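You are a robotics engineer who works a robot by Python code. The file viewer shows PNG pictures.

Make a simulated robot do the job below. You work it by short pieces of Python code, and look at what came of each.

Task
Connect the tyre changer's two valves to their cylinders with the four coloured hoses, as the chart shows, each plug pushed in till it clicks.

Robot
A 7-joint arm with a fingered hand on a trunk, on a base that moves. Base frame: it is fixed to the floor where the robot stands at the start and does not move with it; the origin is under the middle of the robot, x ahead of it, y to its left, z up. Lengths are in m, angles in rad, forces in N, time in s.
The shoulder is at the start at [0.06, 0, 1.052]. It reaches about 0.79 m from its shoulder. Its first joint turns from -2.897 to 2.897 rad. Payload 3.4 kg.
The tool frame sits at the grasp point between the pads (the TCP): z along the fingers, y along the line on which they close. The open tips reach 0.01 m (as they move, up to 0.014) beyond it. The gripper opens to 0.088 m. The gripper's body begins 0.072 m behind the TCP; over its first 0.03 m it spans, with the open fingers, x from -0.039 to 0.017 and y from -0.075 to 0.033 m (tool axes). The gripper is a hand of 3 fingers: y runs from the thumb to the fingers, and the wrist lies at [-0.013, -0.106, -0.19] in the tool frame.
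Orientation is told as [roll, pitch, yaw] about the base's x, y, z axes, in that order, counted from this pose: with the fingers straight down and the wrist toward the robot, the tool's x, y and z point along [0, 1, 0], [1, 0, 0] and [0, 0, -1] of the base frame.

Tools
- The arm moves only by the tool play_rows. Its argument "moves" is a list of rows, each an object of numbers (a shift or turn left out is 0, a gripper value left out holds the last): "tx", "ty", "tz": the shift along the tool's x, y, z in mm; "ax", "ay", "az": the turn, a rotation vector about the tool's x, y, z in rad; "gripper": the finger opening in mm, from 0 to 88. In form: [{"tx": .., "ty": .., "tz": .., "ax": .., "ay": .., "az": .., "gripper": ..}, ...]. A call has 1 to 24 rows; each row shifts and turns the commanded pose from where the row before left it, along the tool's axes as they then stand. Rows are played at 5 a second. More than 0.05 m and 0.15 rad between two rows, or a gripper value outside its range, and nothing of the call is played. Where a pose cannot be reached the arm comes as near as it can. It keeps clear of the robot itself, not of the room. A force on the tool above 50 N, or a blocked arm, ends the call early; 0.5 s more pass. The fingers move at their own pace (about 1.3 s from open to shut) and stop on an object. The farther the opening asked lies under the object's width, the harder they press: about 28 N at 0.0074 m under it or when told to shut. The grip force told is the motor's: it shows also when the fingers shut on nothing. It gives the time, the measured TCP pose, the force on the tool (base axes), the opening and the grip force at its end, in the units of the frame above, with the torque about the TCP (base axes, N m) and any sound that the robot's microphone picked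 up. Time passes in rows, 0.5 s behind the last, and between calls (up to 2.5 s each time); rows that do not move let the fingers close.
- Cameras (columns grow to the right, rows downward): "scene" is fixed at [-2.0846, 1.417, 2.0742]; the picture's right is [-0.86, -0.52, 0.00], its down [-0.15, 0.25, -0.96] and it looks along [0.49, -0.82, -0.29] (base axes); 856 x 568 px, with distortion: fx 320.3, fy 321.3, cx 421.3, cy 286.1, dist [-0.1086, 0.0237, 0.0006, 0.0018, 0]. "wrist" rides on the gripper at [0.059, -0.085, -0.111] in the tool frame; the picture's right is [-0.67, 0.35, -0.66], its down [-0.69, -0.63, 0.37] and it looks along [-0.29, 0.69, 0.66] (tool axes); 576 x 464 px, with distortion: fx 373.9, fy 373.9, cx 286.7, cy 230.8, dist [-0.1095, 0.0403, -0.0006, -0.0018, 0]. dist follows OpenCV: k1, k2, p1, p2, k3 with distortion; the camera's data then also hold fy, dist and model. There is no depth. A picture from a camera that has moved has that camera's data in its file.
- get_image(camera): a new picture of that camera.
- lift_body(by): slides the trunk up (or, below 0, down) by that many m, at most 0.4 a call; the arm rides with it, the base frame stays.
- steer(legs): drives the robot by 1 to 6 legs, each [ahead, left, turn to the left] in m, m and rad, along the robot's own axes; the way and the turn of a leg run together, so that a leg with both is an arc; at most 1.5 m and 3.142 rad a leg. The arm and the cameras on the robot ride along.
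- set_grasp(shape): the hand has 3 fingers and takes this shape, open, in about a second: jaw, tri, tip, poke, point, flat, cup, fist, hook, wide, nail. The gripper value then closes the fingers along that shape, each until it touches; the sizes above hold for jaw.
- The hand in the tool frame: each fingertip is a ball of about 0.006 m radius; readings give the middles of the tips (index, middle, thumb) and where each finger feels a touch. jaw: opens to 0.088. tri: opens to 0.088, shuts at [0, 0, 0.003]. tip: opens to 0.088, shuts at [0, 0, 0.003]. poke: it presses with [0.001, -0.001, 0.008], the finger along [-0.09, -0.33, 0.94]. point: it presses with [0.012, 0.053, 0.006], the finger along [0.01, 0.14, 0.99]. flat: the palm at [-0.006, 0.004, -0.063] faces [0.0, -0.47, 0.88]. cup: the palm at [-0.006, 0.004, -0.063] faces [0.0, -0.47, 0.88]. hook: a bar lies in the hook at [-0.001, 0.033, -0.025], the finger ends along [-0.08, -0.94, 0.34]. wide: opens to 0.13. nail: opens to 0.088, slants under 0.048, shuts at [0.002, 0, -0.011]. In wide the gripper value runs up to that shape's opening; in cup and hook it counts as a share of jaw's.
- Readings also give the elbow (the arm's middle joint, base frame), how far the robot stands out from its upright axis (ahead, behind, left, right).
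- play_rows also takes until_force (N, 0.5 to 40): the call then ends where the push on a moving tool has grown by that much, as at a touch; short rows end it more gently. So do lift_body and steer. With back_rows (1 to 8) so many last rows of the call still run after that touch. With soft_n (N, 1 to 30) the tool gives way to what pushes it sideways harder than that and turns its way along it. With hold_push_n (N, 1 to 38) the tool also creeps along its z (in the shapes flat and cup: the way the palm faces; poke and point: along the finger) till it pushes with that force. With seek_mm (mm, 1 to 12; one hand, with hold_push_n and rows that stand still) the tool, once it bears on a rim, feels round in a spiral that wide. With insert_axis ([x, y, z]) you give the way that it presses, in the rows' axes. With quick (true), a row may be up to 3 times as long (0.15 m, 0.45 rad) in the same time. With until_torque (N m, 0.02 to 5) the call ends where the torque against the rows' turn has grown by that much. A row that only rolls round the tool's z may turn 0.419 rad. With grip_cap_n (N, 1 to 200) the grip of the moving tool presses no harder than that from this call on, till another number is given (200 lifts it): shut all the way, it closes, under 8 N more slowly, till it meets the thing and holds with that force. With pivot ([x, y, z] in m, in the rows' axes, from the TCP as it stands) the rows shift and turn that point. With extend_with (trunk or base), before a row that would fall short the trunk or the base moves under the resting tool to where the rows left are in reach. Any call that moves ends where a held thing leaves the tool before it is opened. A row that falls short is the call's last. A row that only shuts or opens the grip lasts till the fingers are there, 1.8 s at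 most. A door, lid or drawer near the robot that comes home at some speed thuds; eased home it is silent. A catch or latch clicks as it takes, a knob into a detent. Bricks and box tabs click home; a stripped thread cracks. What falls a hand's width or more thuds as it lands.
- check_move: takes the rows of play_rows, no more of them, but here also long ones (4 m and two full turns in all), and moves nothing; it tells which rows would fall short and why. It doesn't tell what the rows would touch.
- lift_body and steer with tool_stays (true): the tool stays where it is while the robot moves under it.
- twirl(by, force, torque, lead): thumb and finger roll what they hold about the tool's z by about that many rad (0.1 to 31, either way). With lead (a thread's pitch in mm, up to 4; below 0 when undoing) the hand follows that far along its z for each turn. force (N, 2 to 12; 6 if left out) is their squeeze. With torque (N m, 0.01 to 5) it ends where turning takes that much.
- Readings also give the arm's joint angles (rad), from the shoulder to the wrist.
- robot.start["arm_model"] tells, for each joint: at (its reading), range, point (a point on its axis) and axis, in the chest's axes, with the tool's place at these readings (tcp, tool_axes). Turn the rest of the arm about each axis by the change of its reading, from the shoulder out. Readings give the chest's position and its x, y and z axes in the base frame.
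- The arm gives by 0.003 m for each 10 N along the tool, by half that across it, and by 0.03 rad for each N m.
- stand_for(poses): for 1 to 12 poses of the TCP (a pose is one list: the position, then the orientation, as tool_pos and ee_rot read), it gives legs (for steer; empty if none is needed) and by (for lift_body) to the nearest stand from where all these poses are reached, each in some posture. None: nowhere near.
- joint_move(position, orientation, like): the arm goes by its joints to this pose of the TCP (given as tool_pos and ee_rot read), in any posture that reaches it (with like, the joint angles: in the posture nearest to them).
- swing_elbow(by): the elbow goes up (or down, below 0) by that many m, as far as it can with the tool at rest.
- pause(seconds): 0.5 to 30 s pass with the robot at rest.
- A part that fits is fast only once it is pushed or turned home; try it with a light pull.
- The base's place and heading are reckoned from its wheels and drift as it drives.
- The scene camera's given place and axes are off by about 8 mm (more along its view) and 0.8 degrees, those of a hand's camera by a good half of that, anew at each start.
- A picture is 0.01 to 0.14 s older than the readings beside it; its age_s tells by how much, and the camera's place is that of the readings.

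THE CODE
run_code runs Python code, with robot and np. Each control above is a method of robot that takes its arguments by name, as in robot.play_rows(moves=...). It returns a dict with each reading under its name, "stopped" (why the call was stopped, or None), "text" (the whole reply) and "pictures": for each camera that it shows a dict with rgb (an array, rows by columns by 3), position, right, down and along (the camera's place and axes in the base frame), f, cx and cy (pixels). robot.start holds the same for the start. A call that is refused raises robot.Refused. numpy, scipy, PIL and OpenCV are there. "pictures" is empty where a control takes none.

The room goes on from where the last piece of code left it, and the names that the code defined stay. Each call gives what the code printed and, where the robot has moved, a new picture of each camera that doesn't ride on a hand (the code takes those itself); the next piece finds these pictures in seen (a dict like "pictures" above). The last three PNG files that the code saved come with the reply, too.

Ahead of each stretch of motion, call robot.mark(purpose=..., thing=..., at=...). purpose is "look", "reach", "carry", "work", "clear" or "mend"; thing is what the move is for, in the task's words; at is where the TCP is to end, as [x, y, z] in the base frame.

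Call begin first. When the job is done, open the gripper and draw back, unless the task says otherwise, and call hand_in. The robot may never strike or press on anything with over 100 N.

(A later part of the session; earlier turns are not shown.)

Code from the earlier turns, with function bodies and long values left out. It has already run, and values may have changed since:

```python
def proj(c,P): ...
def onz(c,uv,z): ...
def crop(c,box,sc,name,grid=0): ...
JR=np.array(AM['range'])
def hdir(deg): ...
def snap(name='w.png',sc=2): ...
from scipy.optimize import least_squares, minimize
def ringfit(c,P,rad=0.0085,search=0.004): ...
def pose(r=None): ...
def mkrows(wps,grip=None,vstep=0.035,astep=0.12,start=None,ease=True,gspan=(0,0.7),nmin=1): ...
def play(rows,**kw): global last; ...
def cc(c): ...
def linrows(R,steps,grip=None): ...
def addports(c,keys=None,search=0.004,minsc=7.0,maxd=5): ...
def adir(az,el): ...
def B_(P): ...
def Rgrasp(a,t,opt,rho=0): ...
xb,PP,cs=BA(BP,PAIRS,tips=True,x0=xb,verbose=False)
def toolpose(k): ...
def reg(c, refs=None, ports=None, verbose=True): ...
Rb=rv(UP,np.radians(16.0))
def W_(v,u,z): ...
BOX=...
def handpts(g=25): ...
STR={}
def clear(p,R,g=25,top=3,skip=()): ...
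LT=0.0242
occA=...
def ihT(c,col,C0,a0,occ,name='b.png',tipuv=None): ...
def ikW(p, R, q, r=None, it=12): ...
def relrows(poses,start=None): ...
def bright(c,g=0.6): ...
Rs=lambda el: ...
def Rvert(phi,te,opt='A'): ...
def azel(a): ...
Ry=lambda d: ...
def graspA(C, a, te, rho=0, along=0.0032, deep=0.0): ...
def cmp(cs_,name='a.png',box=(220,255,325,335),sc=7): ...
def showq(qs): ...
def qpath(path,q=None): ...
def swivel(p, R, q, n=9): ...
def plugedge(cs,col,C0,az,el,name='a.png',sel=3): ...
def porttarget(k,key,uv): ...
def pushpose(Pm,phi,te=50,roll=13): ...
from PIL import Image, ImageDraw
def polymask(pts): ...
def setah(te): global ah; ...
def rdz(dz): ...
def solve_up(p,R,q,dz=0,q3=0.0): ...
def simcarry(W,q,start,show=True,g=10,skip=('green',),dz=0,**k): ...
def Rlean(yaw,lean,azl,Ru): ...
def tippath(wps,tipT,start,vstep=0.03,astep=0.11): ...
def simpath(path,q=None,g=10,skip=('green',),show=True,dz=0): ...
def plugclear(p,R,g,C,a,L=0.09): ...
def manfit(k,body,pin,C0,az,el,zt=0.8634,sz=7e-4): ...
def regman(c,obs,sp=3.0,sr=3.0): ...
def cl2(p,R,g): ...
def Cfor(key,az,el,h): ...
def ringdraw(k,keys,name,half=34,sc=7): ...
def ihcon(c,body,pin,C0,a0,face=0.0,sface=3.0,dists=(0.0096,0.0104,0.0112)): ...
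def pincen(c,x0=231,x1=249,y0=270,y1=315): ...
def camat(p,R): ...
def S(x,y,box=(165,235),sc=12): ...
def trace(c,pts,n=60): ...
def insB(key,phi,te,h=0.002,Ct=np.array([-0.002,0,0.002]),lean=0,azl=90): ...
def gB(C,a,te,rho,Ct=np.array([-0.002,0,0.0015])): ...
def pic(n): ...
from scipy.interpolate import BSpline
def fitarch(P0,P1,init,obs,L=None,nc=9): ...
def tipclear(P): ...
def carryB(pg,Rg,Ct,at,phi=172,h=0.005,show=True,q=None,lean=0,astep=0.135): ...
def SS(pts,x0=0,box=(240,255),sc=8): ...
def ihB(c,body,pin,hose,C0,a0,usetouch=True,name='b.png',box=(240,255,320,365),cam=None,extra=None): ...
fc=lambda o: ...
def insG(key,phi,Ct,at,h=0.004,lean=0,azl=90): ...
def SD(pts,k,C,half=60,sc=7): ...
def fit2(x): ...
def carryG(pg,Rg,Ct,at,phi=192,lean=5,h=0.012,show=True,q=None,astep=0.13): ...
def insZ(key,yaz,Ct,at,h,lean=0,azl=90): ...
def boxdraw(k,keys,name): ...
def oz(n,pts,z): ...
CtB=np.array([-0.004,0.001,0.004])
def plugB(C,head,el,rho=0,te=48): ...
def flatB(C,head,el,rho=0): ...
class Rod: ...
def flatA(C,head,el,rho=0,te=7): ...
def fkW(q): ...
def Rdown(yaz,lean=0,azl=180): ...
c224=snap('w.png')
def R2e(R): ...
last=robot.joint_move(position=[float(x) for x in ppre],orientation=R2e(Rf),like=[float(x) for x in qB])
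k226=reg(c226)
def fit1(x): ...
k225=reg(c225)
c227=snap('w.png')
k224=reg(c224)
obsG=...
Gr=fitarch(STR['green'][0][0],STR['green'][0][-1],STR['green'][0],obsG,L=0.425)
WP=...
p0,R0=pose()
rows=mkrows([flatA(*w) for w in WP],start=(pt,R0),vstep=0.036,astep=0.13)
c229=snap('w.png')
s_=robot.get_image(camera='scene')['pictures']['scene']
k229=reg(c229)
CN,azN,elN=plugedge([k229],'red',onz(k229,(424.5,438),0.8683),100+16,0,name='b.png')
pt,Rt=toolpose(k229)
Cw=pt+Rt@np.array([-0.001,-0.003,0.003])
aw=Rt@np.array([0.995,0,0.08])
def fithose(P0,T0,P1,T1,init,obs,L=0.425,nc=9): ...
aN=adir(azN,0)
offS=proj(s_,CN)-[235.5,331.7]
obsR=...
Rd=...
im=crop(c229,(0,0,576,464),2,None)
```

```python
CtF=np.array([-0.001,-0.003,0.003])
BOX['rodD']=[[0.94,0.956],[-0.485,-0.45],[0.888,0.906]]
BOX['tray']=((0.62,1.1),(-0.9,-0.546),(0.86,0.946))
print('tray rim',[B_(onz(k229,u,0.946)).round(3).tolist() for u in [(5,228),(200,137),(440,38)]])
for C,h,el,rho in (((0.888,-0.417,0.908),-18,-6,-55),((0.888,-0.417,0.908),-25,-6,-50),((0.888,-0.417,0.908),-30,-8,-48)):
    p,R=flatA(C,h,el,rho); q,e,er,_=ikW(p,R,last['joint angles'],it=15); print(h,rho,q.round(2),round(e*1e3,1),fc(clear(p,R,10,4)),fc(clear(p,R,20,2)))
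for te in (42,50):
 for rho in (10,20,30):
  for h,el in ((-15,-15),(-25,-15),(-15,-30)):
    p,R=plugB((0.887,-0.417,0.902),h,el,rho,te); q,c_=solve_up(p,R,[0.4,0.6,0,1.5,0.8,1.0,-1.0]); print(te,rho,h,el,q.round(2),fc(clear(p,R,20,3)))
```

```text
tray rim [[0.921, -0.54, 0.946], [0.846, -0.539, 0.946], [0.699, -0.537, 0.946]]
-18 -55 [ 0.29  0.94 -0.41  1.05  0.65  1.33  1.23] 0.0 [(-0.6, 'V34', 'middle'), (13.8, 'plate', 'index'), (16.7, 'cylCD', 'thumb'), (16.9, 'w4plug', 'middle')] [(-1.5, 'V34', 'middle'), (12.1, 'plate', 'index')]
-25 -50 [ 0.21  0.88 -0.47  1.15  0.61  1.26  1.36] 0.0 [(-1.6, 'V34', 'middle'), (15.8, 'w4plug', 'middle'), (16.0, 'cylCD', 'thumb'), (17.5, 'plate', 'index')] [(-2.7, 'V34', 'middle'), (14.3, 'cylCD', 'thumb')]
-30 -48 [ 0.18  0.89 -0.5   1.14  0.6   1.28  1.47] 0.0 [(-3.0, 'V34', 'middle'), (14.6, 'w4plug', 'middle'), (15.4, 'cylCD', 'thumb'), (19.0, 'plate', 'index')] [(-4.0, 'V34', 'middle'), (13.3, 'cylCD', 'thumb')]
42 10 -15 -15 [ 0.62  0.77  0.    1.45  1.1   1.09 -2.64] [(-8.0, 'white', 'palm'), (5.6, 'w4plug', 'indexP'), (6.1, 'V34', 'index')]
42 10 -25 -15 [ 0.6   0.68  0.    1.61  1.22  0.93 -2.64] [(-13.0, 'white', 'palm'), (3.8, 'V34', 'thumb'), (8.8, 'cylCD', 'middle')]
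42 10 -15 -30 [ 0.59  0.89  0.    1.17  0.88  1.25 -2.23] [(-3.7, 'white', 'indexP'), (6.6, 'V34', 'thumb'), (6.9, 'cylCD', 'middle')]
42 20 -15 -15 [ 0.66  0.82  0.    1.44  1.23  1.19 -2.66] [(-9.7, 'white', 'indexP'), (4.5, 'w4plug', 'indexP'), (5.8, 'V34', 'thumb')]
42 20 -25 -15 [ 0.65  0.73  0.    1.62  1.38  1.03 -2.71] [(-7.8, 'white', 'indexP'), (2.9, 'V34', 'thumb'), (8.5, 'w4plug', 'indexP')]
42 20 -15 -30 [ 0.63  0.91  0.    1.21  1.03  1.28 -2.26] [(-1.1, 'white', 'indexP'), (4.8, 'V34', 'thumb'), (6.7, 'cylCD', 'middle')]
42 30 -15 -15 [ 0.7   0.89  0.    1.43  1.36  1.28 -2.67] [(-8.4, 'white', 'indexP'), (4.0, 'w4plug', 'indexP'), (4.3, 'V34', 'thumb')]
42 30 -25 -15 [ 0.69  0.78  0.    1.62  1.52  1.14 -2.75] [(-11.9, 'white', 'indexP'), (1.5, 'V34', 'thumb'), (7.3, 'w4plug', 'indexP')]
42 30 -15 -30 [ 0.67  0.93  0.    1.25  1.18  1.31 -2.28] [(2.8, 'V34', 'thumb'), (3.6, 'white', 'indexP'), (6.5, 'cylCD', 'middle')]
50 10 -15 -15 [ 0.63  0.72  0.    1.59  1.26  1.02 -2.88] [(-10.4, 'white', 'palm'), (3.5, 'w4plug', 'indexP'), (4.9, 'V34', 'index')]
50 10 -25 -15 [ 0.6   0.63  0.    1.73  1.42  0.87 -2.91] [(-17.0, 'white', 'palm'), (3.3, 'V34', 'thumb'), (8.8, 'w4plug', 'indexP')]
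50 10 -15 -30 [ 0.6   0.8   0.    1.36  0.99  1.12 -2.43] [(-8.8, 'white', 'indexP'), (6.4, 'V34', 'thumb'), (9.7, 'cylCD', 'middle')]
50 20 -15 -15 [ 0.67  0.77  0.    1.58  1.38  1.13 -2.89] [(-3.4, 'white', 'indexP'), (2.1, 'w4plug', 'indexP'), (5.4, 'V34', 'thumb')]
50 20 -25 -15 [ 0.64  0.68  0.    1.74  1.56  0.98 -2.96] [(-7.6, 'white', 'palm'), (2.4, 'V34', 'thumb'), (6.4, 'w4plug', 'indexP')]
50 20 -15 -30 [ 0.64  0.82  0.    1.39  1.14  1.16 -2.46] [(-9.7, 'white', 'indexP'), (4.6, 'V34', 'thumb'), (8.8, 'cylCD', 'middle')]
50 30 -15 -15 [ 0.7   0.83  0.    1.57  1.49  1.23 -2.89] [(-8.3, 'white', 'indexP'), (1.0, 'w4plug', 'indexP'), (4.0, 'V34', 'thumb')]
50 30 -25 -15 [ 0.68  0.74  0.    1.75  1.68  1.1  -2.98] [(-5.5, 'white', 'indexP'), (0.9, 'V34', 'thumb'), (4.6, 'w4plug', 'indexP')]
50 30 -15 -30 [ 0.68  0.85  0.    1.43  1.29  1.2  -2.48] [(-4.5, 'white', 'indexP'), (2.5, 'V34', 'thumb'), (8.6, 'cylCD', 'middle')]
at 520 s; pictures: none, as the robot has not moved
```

```python
import inspect
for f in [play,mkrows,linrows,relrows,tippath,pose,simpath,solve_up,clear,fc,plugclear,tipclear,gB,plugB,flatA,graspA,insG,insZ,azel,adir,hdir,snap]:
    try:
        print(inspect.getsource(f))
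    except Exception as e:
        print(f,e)
```

```text
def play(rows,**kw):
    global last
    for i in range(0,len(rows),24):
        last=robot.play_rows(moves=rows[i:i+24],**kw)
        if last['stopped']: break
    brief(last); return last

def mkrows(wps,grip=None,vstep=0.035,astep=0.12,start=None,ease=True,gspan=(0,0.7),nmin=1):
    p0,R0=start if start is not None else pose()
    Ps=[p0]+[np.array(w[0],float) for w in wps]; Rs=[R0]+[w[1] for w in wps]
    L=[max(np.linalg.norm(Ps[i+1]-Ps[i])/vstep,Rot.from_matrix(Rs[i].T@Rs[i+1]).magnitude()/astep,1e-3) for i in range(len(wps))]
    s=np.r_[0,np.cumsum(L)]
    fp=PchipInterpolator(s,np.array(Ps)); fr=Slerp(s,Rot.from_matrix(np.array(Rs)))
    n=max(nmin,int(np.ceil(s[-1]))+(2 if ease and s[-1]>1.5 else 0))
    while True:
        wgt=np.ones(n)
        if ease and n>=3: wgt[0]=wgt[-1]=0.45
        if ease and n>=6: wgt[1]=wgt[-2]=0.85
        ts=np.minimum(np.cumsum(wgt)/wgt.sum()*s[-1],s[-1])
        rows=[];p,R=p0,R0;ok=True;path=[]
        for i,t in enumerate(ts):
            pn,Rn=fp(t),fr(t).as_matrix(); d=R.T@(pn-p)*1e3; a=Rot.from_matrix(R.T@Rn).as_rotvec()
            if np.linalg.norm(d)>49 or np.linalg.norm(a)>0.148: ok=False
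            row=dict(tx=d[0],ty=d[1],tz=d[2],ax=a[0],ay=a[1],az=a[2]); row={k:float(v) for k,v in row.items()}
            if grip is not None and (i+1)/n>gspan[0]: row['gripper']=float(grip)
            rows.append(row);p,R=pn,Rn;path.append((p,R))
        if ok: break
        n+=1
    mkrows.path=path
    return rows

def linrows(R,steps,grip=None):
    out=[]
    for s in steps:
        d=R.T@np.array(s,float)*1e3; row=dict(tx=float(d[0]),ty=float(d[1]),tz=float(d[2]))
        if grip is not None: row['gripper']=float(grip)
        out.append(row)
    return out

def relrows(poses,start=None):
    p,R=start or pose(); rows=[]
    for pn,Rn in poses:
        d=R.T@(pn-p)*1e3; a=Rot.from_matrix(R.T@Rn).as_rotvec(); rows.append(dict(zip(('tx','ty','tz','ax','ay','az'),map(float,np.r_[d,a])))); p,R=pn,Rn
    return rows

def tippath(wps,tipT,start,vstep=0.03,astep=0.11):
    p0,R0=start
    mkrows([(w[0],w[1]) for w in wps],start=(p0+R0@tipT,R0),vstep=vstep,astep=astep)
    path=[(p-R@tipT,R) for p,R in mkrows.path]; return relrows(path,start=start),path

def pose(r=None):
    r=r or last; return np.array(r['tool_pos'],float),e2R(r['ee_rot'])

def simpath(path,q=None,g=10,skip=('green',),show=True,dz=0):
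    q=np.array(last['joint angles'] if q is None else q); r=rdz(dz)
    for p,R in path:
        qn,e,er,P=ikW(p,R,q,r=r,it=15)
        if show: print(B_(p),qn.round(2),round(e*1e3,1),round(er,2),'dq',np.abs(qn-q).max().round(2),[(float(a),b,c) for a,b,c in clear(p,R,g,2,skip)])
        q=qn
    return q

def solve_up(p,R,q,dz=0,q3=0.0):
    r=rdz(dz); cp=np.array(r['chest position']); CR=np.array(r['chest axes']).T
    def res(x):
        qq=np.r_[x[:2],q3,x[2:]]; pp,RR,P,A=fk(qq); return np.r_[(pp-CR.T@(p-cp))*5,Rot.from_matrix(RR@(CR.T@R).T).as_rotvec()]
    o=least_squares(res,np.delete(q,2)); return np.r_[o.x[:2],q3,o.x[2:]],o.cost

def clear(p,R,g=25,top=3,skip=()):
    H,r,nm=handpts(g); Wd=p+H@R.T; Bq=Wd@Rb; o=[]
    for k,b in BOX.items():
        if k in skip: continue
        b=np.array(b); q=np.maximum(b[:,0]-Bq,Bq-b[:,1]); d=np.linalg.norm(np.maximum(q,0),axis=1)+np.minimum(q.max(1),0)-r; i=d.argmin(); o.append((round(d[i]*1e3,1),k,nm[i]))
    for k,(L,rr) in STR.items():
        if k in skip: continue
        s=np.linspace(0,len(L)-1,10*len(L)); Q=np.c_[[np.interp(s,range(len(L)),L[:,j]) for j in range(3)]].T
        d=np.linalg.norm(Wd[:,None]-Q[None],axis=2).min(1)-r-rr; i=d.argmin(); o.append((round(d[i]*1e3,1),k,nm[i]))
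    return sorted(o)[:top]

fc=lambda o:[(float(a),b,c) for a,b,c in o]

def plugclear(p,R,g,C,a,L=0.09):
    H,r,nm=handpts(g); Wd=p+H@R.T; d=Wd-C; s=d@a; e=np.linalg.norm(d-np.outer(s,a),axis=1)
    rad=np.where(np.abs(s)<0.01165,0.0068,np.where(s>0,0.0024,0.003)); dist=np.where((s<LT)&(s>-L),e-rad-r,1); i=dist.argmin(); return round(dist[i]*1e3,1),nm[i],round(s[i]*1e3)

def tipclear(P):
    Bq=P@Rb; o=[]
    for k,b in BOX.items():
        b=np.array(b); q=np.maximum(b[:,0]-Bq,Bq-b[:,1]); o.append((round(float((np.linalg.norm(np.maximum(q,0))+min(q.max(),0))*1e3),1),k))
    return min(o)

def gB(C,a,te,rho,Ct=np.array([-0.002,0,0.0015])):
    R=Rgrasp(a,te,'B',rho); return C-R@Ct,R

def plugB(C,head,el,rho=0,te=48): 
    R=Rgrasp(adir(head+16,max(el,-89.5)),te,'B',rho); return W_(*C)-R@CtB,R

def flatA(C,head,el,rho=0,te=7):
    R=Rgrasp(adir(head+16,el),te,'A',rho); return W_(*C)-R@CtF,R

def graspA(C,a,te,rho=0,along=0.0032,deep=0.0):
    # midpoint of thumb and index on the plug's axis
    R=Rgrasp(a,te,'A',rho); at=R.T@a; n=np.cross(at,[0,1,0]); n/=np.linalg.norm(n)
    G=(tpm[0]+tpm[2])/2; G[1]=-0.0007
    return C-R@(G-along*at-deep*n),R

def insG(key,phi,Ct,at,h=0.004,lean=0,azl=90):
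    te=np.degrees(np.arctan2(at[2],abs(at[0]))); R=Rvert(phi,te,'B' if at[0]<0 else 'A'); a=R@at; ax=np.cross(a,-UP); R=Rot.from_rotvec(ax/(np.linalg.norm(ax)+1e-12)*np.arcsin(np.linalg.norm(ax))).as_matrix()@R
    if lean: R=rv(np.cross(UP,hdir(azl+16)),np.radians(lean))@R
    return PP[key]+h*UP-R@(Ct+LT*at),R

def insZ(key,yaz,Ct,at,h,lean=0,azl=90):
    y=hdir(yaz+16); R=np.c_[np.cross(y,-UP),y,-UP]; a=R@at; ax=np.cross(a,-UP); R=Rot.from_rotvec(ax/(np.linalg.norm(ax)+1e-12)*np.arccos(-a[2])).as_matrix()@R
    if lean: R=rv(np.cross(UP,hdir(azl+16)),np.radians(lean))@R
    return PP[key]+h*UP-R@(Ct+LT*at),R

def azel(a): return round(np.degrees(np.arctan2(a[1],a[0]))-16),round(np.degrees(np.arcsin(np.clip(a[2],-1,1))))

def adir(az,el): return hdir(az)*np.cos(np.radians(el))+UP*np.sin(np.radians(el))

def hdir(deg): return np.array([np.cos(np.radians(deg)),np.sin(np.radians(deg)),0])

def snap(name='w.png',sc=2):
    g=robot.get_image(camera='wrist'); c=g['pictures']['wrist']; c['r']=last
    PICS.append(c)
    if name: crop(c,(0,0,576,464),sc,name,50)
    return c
at 520 s; pictures: none, as the robot has not moved
```

```python
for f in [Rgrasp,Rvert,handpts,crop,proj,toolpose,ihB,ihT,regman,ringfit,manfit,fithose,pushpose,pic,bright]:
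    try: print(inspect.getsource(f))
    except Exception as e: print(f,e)
c230=snap('w.png',2)
k=robot.get_image(camera='scene')['pictures']['scene']
print(k['rgb'].shape)
print(B_(np.array(Rd)) if isinstance(Rd,np.ndarray) else Rd)
print({k_:(B_(v)) for k_,v in PP.items()})
print(BOX)
print({k_:(B_(v[0]),v[1]) for k_,v in STR.items()})
```

```text
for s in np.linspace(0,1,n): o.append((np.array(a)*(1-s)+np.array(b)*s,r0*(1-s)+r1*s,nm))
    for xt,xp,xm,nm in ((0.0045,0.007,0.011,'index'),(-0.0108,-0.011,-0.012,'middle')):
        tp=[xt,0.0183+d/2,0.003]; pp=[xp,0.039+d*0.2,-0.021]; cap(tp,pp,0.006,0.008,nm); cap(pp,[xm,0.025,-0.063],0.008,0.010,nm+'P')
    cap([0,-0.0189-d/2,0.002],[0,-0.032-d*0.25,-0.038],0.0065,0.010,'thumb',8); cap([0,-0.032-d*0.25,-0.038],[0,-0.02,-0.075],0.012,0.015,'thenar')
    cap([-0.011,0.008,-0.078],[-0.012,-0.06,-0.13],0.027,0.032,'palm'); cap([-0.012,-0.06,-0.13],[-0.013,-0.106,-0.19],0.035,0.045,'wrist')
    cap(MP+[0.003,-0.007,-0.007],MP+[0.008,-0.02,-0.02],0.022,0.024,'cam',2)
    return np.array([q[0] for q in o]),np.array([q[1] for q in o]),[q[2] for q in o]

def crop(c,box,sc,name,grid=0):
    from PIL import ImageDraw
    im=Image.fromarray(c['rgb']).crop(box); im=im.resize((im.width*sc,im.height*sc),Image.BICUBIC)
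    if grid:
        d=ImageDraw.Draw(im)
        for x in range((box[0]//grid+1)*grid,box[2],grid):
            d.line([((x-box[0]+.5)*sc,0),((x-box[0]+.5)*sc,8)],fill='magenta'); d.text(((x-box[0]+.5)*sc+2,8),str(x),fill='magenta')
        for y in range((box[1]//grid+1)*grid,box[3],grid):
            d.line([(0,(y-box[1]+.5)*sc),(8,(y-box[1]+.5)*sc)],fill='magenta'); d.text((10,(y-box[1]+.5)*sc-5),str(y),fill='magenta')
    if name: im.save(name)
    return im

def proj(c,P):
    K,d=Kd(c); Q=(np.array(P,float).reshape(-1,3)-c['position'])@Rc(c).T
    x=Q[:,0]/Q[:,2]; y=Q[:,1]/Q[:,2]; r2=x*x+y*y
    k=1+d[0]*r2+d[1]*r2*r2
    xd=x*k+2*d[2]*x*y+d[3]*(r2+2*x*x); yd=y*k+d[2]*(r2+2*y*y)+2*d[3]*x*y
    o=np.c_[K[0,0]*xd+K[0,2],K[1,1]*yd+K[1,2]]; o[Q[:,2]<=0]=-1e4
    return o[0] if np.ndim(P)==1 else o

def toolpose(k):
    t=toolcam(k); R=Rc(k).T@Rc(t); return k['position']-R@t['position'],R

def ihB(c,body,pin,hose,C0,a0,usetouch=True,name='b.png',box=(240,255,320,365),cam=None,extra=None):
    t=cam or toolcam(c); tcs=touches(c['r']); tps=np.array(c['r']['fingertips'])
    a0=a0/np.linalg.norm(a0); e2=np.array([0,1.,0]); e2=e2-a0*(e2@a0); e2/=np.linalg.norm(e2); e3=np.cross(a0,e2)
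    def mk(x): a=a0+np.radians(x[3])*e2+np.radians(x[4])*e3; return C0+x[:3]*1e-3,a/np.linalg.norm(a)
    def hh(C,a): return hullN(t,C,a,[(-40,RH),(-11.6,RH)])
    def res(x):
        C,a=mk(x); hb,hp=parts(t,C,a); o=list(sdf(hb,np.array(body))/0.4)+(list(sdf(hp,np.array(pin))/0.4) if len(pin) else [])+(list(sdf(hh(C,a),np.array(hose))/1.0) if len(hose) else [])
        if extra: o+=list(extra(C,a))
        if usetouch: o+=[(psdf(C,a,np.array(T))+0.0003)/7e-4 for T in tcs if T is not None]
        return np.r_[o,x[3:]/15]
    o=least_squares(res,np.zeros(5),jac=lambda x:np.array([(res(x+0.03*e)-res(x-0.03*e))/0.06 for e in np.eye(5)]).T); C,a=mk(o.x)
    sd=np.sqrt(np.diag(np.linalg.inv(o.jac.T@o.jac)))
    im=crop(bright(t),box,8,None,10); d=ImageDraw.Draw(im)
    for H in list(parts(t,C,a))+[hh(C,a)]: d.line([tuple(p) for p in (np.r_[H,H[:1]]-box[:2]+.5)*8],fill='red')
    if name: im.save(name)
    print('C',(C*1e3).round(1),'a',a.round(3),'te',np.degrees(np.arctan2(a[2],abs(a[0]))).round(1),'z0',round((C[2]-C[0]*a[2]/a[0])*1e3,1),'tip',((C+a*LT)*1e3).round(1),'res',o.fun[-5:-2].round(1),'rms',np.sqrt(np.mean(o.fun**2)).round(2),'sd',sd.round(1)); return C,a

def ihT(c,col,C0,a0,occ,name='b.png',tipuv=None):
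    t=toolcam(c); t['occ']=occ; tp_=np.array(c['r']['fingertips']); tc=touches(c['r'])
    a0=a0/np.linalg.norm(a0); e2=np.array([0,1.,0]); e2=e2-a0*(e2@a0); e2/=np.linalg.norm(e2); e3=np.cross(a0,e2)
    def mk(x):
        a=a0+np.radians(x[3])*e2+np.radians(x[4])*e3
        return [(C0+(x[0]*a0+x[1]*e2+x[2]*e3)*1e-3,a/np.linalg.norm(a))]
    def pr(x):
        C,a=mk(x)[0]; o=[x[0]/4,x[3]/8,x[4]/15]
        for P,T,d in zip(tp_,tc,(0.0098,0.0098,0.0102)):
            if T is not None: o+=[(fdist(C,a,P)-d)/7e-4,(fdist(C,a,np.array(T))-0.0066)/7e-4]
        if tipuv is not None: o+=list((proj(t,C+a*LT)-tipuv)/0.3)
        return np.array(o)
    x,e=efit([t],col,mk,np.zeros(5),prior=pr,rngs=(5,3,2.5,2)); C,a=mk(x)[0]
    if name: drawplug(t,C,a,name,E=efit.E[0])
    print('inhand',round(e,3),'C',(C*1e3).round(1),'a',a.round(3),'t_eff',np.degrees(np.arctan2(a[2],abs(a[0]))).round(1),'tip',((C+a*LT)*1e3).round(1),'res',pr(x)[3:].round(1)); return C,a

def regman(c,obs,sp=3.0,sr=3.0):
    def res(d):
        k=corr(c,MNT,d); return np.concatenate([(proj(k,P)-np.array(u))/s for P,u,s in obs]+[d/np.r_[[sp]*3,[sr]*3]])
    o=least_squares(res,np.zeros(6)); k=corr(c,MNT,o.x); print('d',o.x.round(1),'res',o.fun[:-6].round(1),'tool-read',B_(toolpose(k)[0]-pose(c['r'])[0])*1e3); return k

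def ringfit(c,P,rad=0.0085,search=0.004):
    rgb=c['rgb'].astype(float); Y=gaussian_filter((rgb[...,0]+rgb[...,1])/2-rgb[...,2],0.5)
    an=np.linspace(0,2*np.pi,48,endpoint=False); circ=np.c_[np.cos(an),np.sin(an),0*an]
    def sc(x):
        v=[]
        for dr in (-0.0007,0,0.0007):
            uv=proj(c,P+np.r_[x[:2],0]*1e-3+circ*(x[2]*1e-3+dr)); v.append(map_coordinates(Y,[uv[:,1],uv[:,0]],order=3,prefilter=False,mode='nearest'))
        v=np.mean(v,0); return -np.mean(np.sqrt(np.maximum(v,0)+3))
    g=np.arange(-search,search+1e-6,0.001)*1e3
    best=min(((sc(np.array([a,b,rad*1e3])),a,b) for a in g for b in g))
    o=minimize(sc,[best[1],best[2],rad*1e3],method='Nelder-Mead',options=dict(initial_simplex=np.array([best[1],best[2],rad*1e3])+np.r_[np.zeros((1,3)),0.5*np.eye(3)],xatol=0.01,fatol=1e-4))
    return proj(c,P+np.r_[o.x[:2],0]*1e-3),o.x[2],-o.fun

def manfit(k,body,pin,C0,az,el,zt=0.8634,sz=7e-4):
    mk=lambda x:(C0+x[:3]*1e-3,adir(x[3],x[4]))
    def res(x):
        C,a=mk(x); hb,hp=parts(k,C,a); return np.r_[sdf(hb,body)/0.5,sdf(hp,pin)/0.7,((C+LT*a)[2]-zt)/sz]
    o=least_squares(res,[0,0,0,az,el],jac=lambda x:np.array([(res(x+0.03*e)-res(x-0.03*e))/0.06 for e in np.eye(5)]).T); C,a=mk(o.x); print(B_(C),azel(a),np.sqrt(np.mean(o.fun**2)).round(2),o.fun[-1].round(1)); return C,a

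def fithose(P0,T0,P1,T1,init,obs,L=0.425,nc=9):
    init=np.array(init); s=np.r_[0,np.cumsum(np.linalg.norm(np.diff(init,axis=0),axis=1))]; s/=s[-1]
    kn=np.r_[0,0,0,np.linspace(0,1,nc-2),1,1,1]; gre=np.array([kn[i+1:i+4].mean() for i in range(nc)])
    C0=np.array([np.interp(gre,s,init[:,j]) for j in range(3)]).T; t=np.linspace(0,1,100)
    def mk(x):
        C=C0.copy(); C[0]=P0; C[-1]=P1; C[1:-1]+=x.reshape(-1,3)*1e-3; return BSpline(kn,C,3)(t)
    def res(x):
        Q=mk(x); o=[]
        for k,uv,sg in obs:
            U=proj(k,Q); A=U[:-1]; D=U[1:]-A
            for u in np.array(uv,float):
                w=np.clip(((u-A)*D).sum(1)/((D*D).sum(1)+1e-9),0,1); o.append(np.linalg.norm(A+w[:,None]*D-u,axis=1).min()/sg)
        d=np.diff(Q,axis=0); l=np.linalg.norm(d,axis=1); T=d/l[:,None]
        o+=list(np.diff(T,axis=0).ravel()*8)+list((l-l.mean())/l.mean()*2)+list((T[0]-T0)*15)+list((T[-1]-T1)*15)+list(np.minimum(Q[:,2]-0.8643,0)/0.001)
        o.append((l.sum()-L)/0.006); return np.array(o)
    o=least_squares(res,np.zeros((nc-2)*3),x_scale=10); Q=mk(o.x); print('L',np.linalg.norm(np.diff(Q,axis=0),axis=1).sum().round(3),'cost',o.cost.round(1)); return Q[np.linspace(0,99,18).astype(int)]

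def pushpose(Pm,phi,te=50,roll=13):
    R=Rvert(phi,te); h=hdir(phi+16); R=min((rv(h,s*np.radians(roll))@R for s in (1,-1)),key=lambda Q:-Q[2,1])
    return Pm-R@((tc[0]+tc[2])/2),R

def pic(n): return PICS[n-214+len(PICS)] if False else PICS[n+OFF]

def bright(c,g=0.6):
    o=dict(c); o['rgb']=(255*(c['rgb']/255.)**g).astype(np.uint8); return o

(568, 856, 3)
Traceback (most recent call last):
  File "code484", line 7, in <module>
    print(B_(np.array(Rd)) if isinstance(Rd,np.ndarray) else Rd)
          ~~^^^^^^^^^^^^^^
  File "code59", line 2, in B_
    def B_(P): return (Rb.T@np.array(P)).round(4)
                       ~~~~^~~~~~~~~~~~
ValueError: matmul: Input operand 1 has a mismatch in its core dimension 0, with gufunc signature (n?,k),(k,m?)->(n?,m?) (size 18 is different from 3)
at 523 s; pictures: w.png
```

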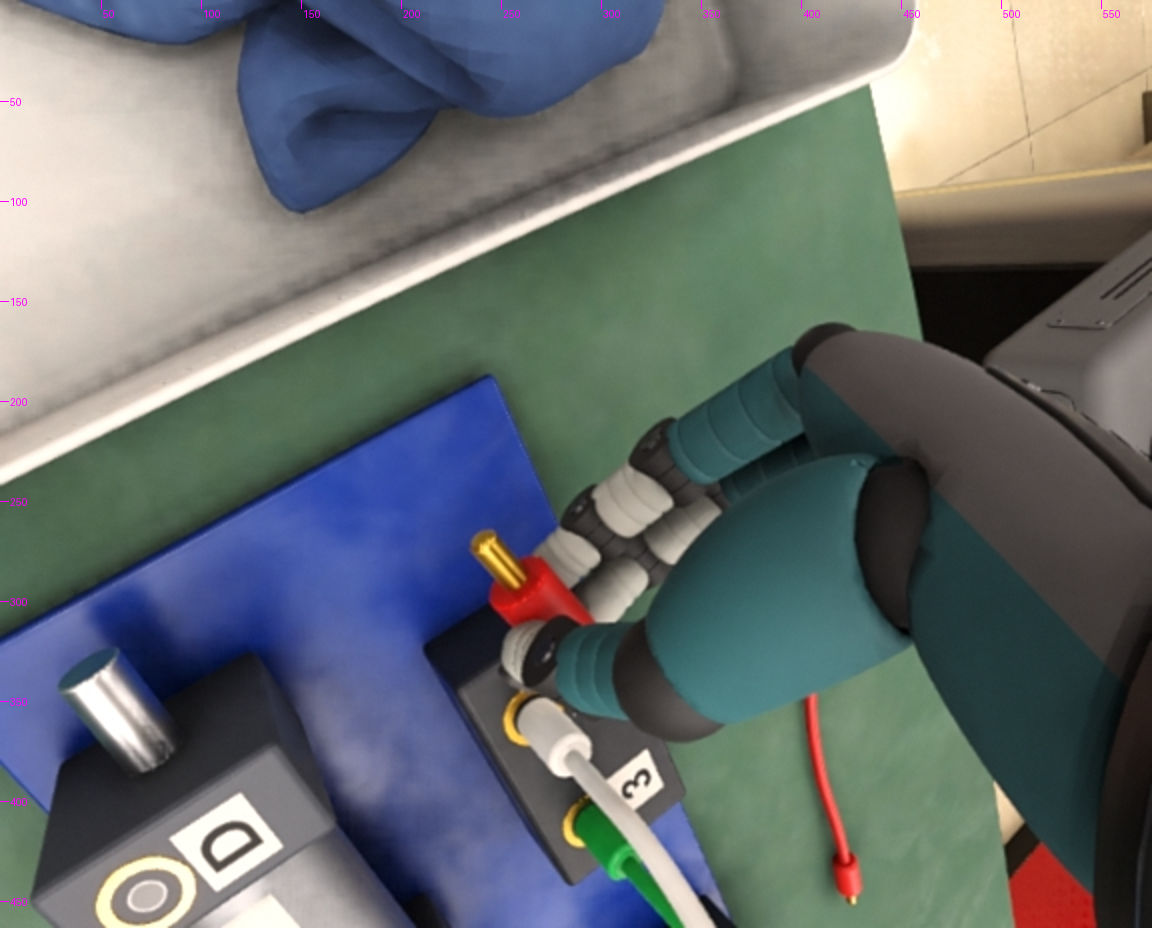

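```python
np.set_printoptions(suppress=True,linewidth=160)
print((np.array(Rd)@Rb).round(3))
print({k_:(B_(v)) for k_,v in PP.items()})
print(BOX)
for k_,v in STR.items(): print(k_,v[1],(np.array(v[0])@Rb).round(3).tolist())
print(last['text'])
k230=k
print(proj(k,PP['p4']),proj(k,PP['p1']))
u=proj(k,PP['p3']).astype(int)
crop(k,(u[0]-70,u[1]-55,u[0]+70,u[1]+45),8,'s.png',10)
```

```text
[[ 0.849 -0.457  0.97 ]
 [ 0.841 -0.438  0.97 ]
 [ 0.828 -0.418  0.96 ]
 [ 0.811 -0.405  0.945]
 [ 0.793 -0.4    0.928]
 [ 0.771 -0.399  0.913]
 [ 0.753 -0.397  0.9  ]
 [ 0.73  -0.392  0.886]
 [ 0.712 -0.38   0.875]
 [ 0.704 -0.362  0.868]
 [ 0.706 -0.337  0.865]
 [ 0.713 -0.31   0.864]
 [ 0.721 -0.288  0.865]
 [ 0.728 -0.263  0.866]
 [ 0.734 -0.237  0.867]
 [ 0.736 -0.211  0.867]
 [ 0.736 -0.184  0.868]
 [ 0.736 -0.158  0.869]]
{'p1': array([ 0.8558, -0.1484,  0.9046]), 'p2': array([ 0.8557, -0.1998,  0.9047]), 'p3': array([ 0.8556, -0.3479,  0.9047]), 'p4': array([ 0.8553, -0.3997,  0.9048]), 'A': array([ 0.9595, -0.1097,  0.9266]), 'B': array([ 0.9596, -0.2293,  0.9265]), 'C': array([ 0.9592, -0.3191,  0.9267]), 'D': array([ 0.959 , -0.4389,  0.9267]), 'yf': array([ 0.7424, -0.4347,  0.8699]), 'yn': array([ 0.7009, -0.4283,  0.8687]), 'plateFR': array([ 0.8099, -0.4919,  0.8681])}
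{'table': ((0.592, 1.3), (-1, 1.2), (0.5, 0.8615)), 'chart': ((1.02, 1.15), (-0.309, 0.0), (0.86, 1.2)), 'plate': ((0.8105, 0.99), (-0.491, -0.056), (0.86, 0.868)), 'V12': ((0.818, 0.87), (-0.222, -0.127), (0.86, 0.9045)), 'V34': ((0.817, 0.87), (-0.421, -0.323), (0.86, 0.9047)), 'sp12': ((0.839, 0.849), (-0.127, -0.103), (0.883, 0.893)), 'sp34': ((0.839, 0.849), (-0.323, -0.302), (0.883, 0.893)), 'cylAB': ((0.914, 0.975), (-0.245, -0.096), (0.86, 0.9266)), 'cylCD': ((0.914, 0.975), (-0.45, -0.303), (0.86, 0.9266)), 'tray': ((0.62, 1.1), (-0.9, -0.546), (0.86, 0.946)), 'cloth': ((0.61, 0.83), (0.135, 0.45), (0.86, 0.885)), 'rodA': [[0.94, 0.956], [-0.096, -0.062], [0.888, 0.906]], 'rodD': [[0.94, 0.956], [-0.485, -0.45], [0.888, 0.906]]}
y2plug 0.007 [[0.856, -0.2, 0.905], [0.856, -0.2, 0.927]]
yCplug 0.007 [[0.959, -0.319, 0.927], [0.959, -0.319, 0.949]]
w4plug 0.007 [[0.855, -0.4, 0.905], [0.855, -0.4, 0.93]]
yellow 0.003 [[0.856, -0.2, 0.93], [0.848, -0.211, 1.019], [0.843, -0.233, 1.075], [0.848, -0.259, 1.11], [0.862, -0.284, 1.125], [0.885, -0.306, 1.118], [0.912, -0.319, 1.089], [0.939, -0.324, 1.038], [0.959, -0.319, 0.952]]
wBplug 0.007 [[0.96, -0.229, 0.927], [0.96, -0.229, 0.952]]
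white 0.003 [[0.856, -0.4, 0.93], [0.856, -0.393, 0.971], [0.859, -0.378, 0.999], [0.86, -0.363, 1.029], [0.86, -0.35, 1.063], [0.864, -0.334, 1.095], [0.872, -0.313, 1.119], [0.879, -0.281, 1.124], [0.884, -0.251, 1.106], [0.893, -0.231, 1.078], [0.909, -0.224, 1.047], [0.93, -0.225, 1.018], [0.949, -0.228, 0.99], [0.959, -0.23, 0.95]]
gAplug 0.007 [[0.959, -0.11, 0.927], [0.959, -0.11, 0.952]]
green 0.003 [[0.96, -0.11, 0.95], [0.955, -0.115, 0.981], [0.943, -0.126, 1.006], [0.925, -0.141, 1.027], [0.904, -0.157, 1.046], [0.881, -0.174, 1.06], [0.859, -0.193, 1.066], [0.84, -0.217, 1.057], [0.83, -0.242, 1.039], [0.828, -0.269, 1.02], [0.834, -0.296, 1.006], [0.844, -0.321, 0.988], [0.852, -0.34, 0.964], [0.856, -0.348, 0.93]]
g3plug 0.007 [[0.856, -0.348, 0.905], [0.856, -0.348, 0.929]]
time_s: 519.4
tool_pos: [0.9439, -0.2166, 0.9669]
ee_rot: [-0.248, 0.584, -2.69]
contact_force: [-0.5, -0.2, -0.3]
moment: [-0.02, 0.0, 0.01]
finger_gap: 0.0092
grasp_force: 9.9
shape: jaw
fingertips: [[0.0061, 0.0072, 0.0032], [-0.0099, 0.0093, 0.002], [-0.0002, -0.0135, 0.0023]]
touch: [[0.0063, 0.0035, 0.0026], [-0.0094, 0.0047, 0.0014], [0.001, -0.0089, 0.0022]]
joint angles: [0.199, 0.895, -0.656, 0.955, 0.564, 1.63, 2.096]
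elbow: [0.6587, -0.134, 1.1975]
joints allow a turn about the tool's z of: [0.524, -1.571]
trunk travel left (down, up): [-0.528, 0.062]
robot x, y, heading: [0.3829, -0.1507, 0.276]
stands out: [0.577, 0.273, 0.261, 0.327]
chest position: [0.3796, -0.1481, 1.0551]
chest axes: [[0.9613, 0.2756, 0.0], [-0.2756, 0.9613, -0.0001], [0.0, 0.0001, 1.0]]
[245.63160358 313.13768062] [226.15369624 322.63527074]
at 523 s; pictures: s.png
```

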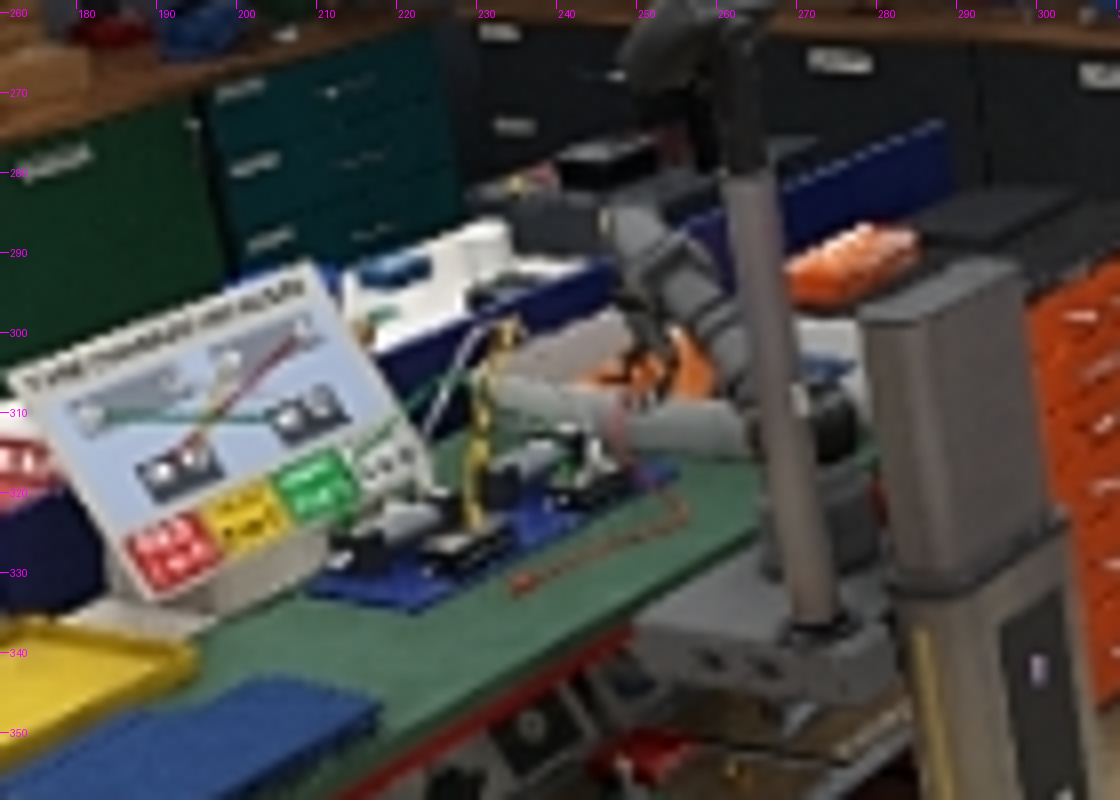

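```python
crop(bright(k229),(0,310,200,464),6,'a.png',10)
crop(bright(k229),(195,250,375,464),5,'b.png',10)
print(proj(k229,PP['D']),proj(k229,PP['p4']),proj(k229,W_(0.87,-0.421,0.9047)),proj(k229,W_(0.87,-0.323,0.9047)),proj(k229,W_(0.914,-0.45,0.9266)))
print(CtF,CtB,LT,JR if 'JR' in globals() else None)
print([j['range'] for j in robot.start['arm_model']['joints']] if 'joints' in robot.start['arm_model'] else robot.start['arm_model'].keys())
```

```text
[ 71.72771348 447.13323477] [266.99338475 356.10377058] [233.07673584 345.16917477] [290.44634906 443.66224989] [146.85069306 374.10819011]
[-0.001 -0.003  0.003] [-0.004  0.001  0.004] 0.0242 [[-2.86234  2.86234]
 [-1.46608  2.05949]
 [-2.56563  2.56563]
 [ 0.03491  2.56563]
 [-2.86234  2.86234]
 [-2.00713  2.00713]
 [-3.00197  3.00197]]
dict_keys(['at', 'range', 'point', 'axis', 'slides', 'tcp', 'tool_axes'])
at 523 s; pictures: a.png, b.png
```

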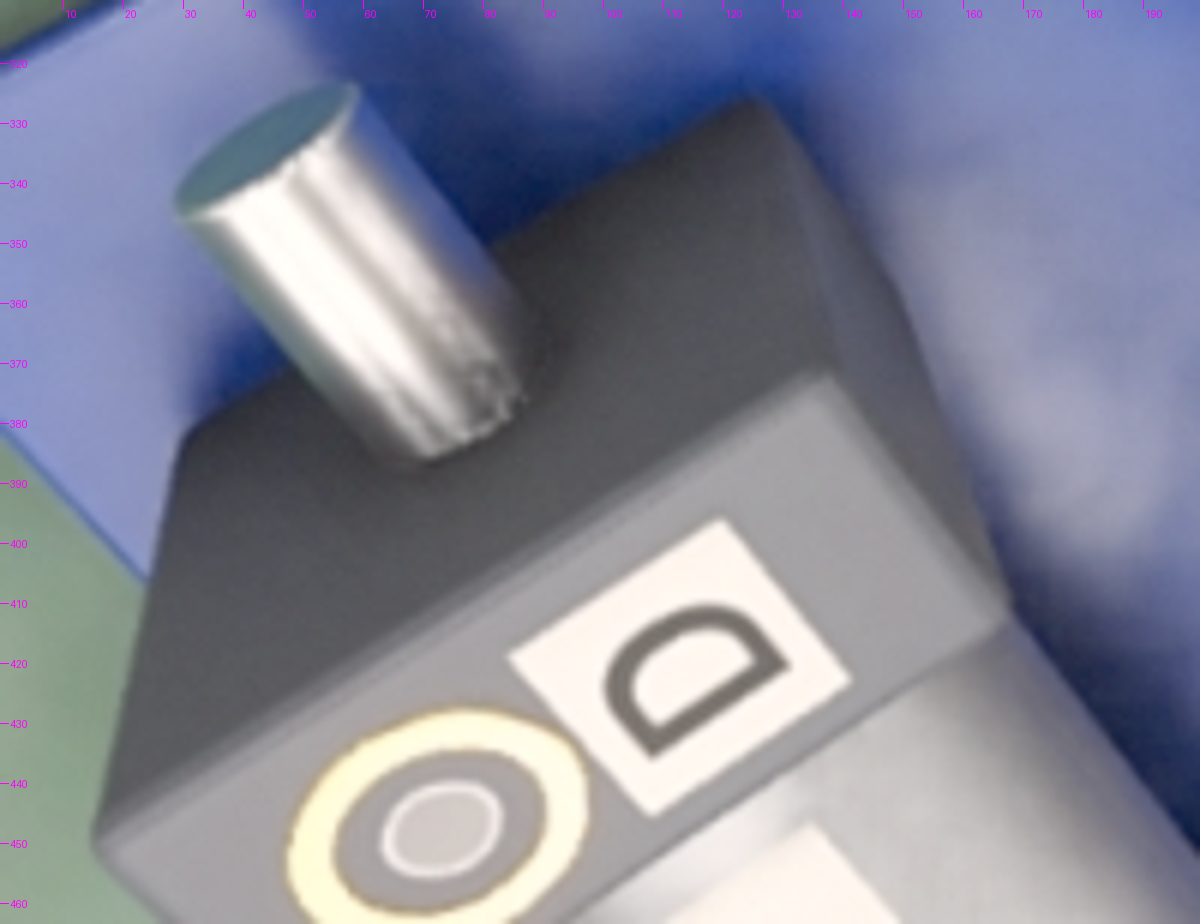

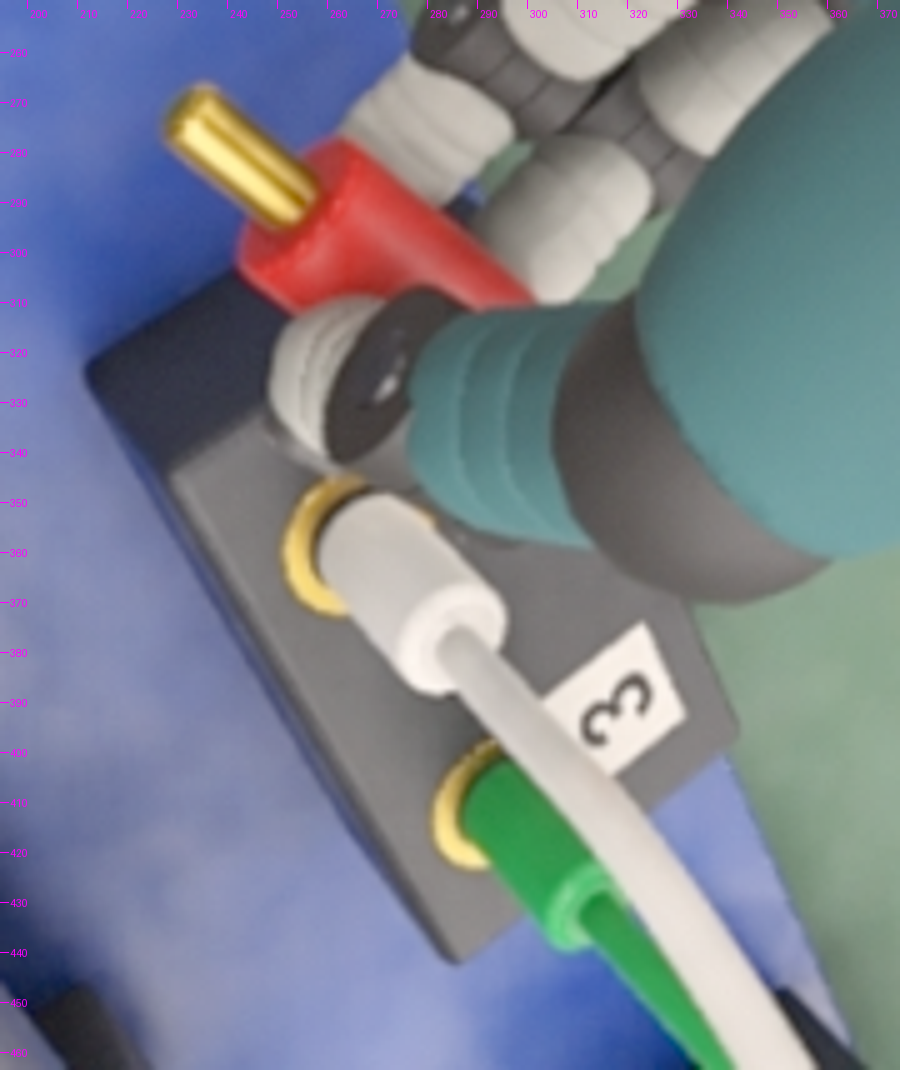

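```python
for nm,uv,z in [('D FR',(136.5,371),0.9266),('D FL',(168,411),0.9266),('D BR',(15,450),0.9266),('D FR bot',(124,324.5),0.868),('V BR',(228,344),0.9047),('V BL',(285,442),0.9047),('V FL',(342,397),0.9047),('V BR bot',(211,323),0.868),('plate FR',(245,187),0.868)]:
    print(nm,B_(onz(k229,np.array(uv,float),z)))
print(B_(k229['position']))
```

```text
D FR [ 0.9169 -0.4545  0.9266]
D FL [ 0.9163 -0.4249  0.9266]
D BR [ 0.9755 -0.4539  0.9266]
D FR bot [ 0.9178 -0.4527  0.868 ]
V BR [ 0.8722 -0.4237  0.9047]
V BL [ 0.8726 -0.3279  0.9047]
V FL [ 0.8204 -0.3268  0.9047]
V BR bot [ 0.8723 -0.4206  0.868 ]
plate FR [ 0.8112 -0.4922  0.868 ]
[ 0.886  -0.5521  1.0946]
at 523 s; pictures: none, as the robot has not moved
```

```python
box=(205,245,325,345)
a=crop(bright(c229),box,6,None,10); b=crop(bright(c230),box,6,None,10)
im=Image.new('RGB',(a.width*2,a.height)); im.paste(a,(0,0)); im.paste(b,(a.width,0)); im.save('a.png')
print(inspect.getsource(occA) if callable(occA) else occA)
C1,a1=ihT(c229,'red',CtF,np.array([1,0,0.09]),occA,name=None)
C2,a2=ihT(c230,'red',CtF,np.array([1,0,0.0]),occA,name='b.png')
```

```text
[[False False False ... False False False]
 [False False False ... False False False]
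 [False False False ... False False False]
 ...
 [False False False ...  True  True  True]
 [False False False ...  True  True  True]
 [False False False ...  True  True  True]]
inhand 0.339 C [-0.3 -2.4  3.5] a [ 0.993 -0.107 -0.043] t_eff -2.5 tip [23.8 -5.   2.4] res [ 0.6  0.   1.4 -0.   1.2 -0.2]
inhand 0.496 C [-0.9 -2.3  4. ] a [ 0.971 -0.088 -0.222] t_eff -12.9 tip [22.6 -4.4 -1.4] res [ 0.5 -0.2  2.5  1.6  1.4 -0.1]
at 523 s; pictures: a.png, b.png
```

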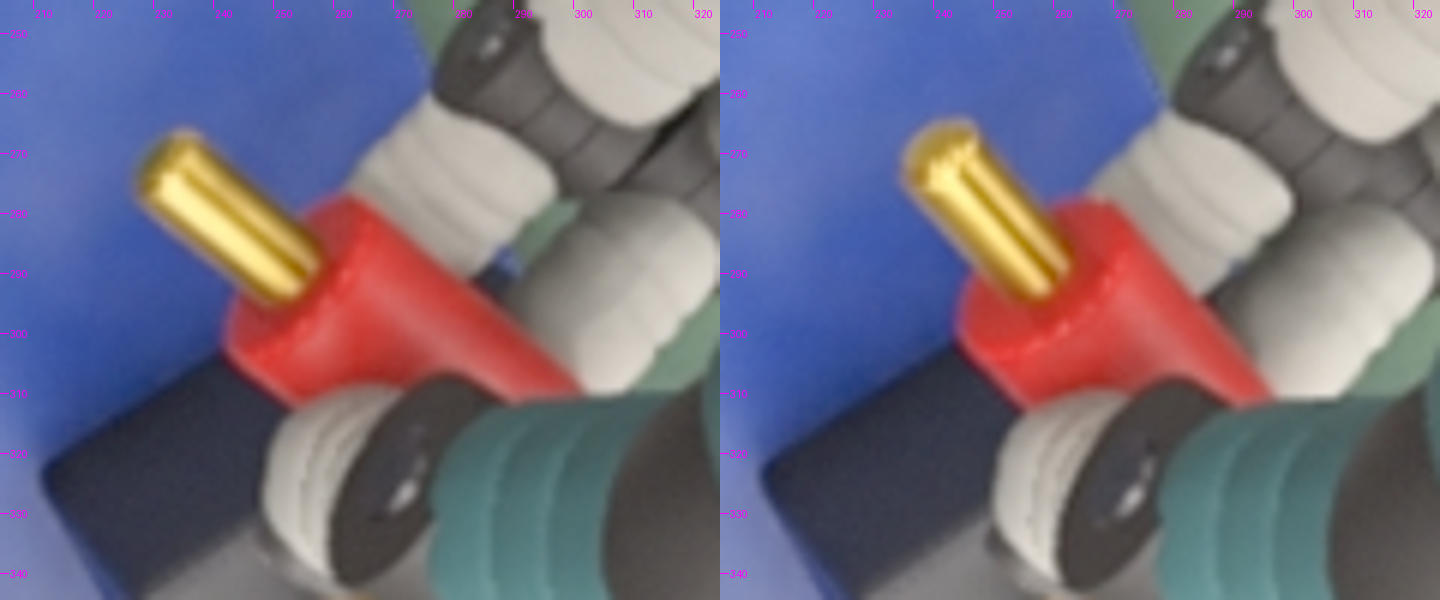

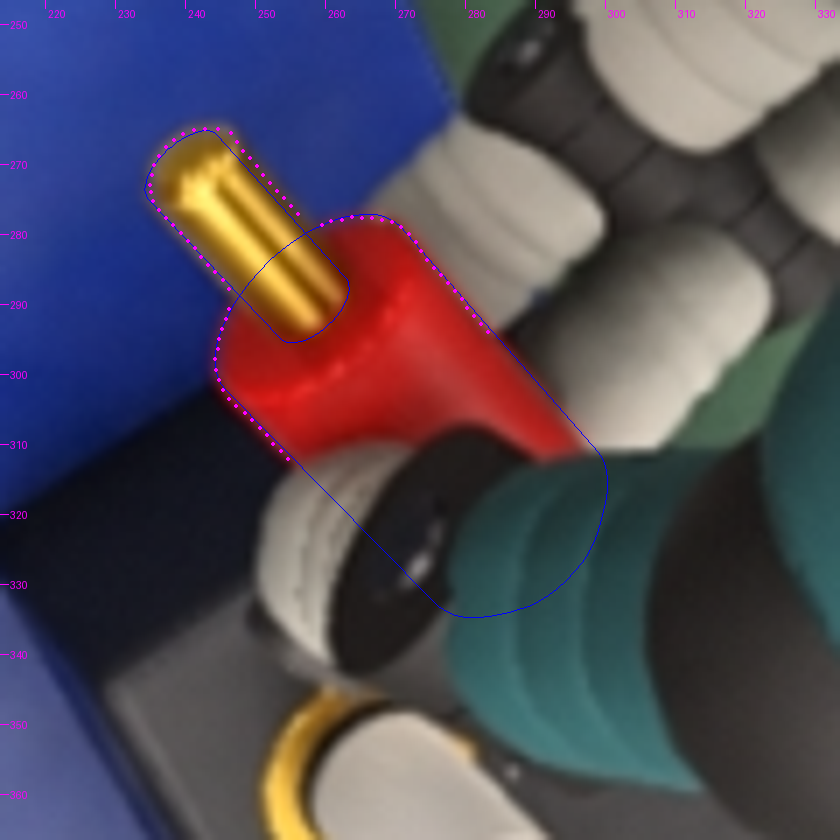

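```python
BOX['V34']=((0.8195,0.8722),(-0.4218,-0.325),(0.86,0.9047))
BOX['cylCD']=((0.921,0.972),(-0.43,-0.33),(0.86,0.922))
BOX['blkD']=((0.917,0.976),(-0.4545,-0.424),(0.86,0.9266))
BOX['blkC']=((0.917,0.976),(-0.334,-0.303),(0.86,0.9266))
BOX['tray']=((0.62,1.1),(-0.9,-0.538),(0.86,0.946))
qn=np.array(last['joint angles'])
CtF=np.array([-0.001,-0.0025,0.004])
for te in (-10,-20):
  for el in (-15,):
    for rho in (-35,-45,-55,-65):
        p,R=flatA((0.891,-0.4205,0.914),-18,el,rho,te)
        q,e,er,P=ikW(p,R,qn,it=60)
        print(te,el,rho,q.round(2),round(e*1e3,1),round(er,2),fc(clear(p,R,11,3)),fc(clear(p,R,30,2)))
```

```text
-10 -15 -35 [ 0.28  1.29 -0.53  0.36  0.42  1.89  1.3 ] 35.3 0.04 [(4.9, 'V34', 'middle'), (10.5, 'blkD', 'thumb'), (15.5, 'cylCD', 'thumb')] [(8.8, 'V34', 'middle'), (12.5, 'blkD', 'thumb')]
-10 -15 -45 [ 0.34  1.26 -0.44  0.44  0.48  1.88  1.27] 40.9 0.02 [(2.8, 'V34', 'middle'), (11.2, 'blkD', 'thumb'), (16.5, 'cylCD', 'thumb')] [(6.4, 'V34', 'middle'), (12.0, 'blkD', 'thumb')]
-10 -15 -55 [ 0.41  1.24 -0.32  0.5   0.52  1.85  1.25] 40.1 0.04 [(0.9, 'V34', 'middle'), (12.2, 'blkD', 'thumb'), (16.3, 'tray', 'palm')] [(3.4, 'V34', 'middle'), (12.3, 'blkD', 'thumb')]
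-10 -15 -65 [ 0.55  1.51 -0.28  0.03  0.7   2.01  1.37] 33.0 0.07 [(-0.5, 'V34', 'middle'), (6.4, 'tray', 'palm'), (10.4, 'plate', 'index')] [(0.2, 'V34', 'middle'), (6.4, 'tray', 'palm')]
-20 -15 -35 [ 0.27  1.32 -0.56  0.35  0.43  1.9   1.18] 45.9 0.14 [(6.6, 'V34', 'middle'), (7.1, 'blkD', 'thumb'), (12.9, 'cylCD', 'thumb')] [(9.8, 'blkD', 'thumb'), (10.1, 'V34', 'middle')]
-20 -15 -45 [ 0.34  1.32 -0.49  0.36  0.51  1.91  1.17] 45.3 0.15 [(4.5, 'V34', 'middle'), (8.1, 'blkD', 'thumb'), (14.0, 'cylCD', 'thumb')] [(7.7, 'V34', 'middle'), (9.8, 'blkD', 'thumb')]
-20 -15 -55 [ 0.4   1.3  -0.39  0.43  0.56  1.9   1.14] 50.7 0.13 [(2.5, 'V34', 'middle'), (9.0, 'blkD', 'thumb'), (12.7, 'tray', 'palm')] [(5.0, 'V34', 'middle'), (10.0, 'blkD', 'thumb')]
-20 -15 -65 [ 0.46  1.28 -0.29  0.49  0.6   1.9   1.12] 55.4 0.12 [(0.8, 'V34', 'middle'), (1.8, 'tray', 'palm'), (8.3, 'plate', 'index')] [(1.8, 'V34', 'middle'), (1.8, 'tray', 'palm')]
at 523 s; pictures: none, as the robot has not moved
```

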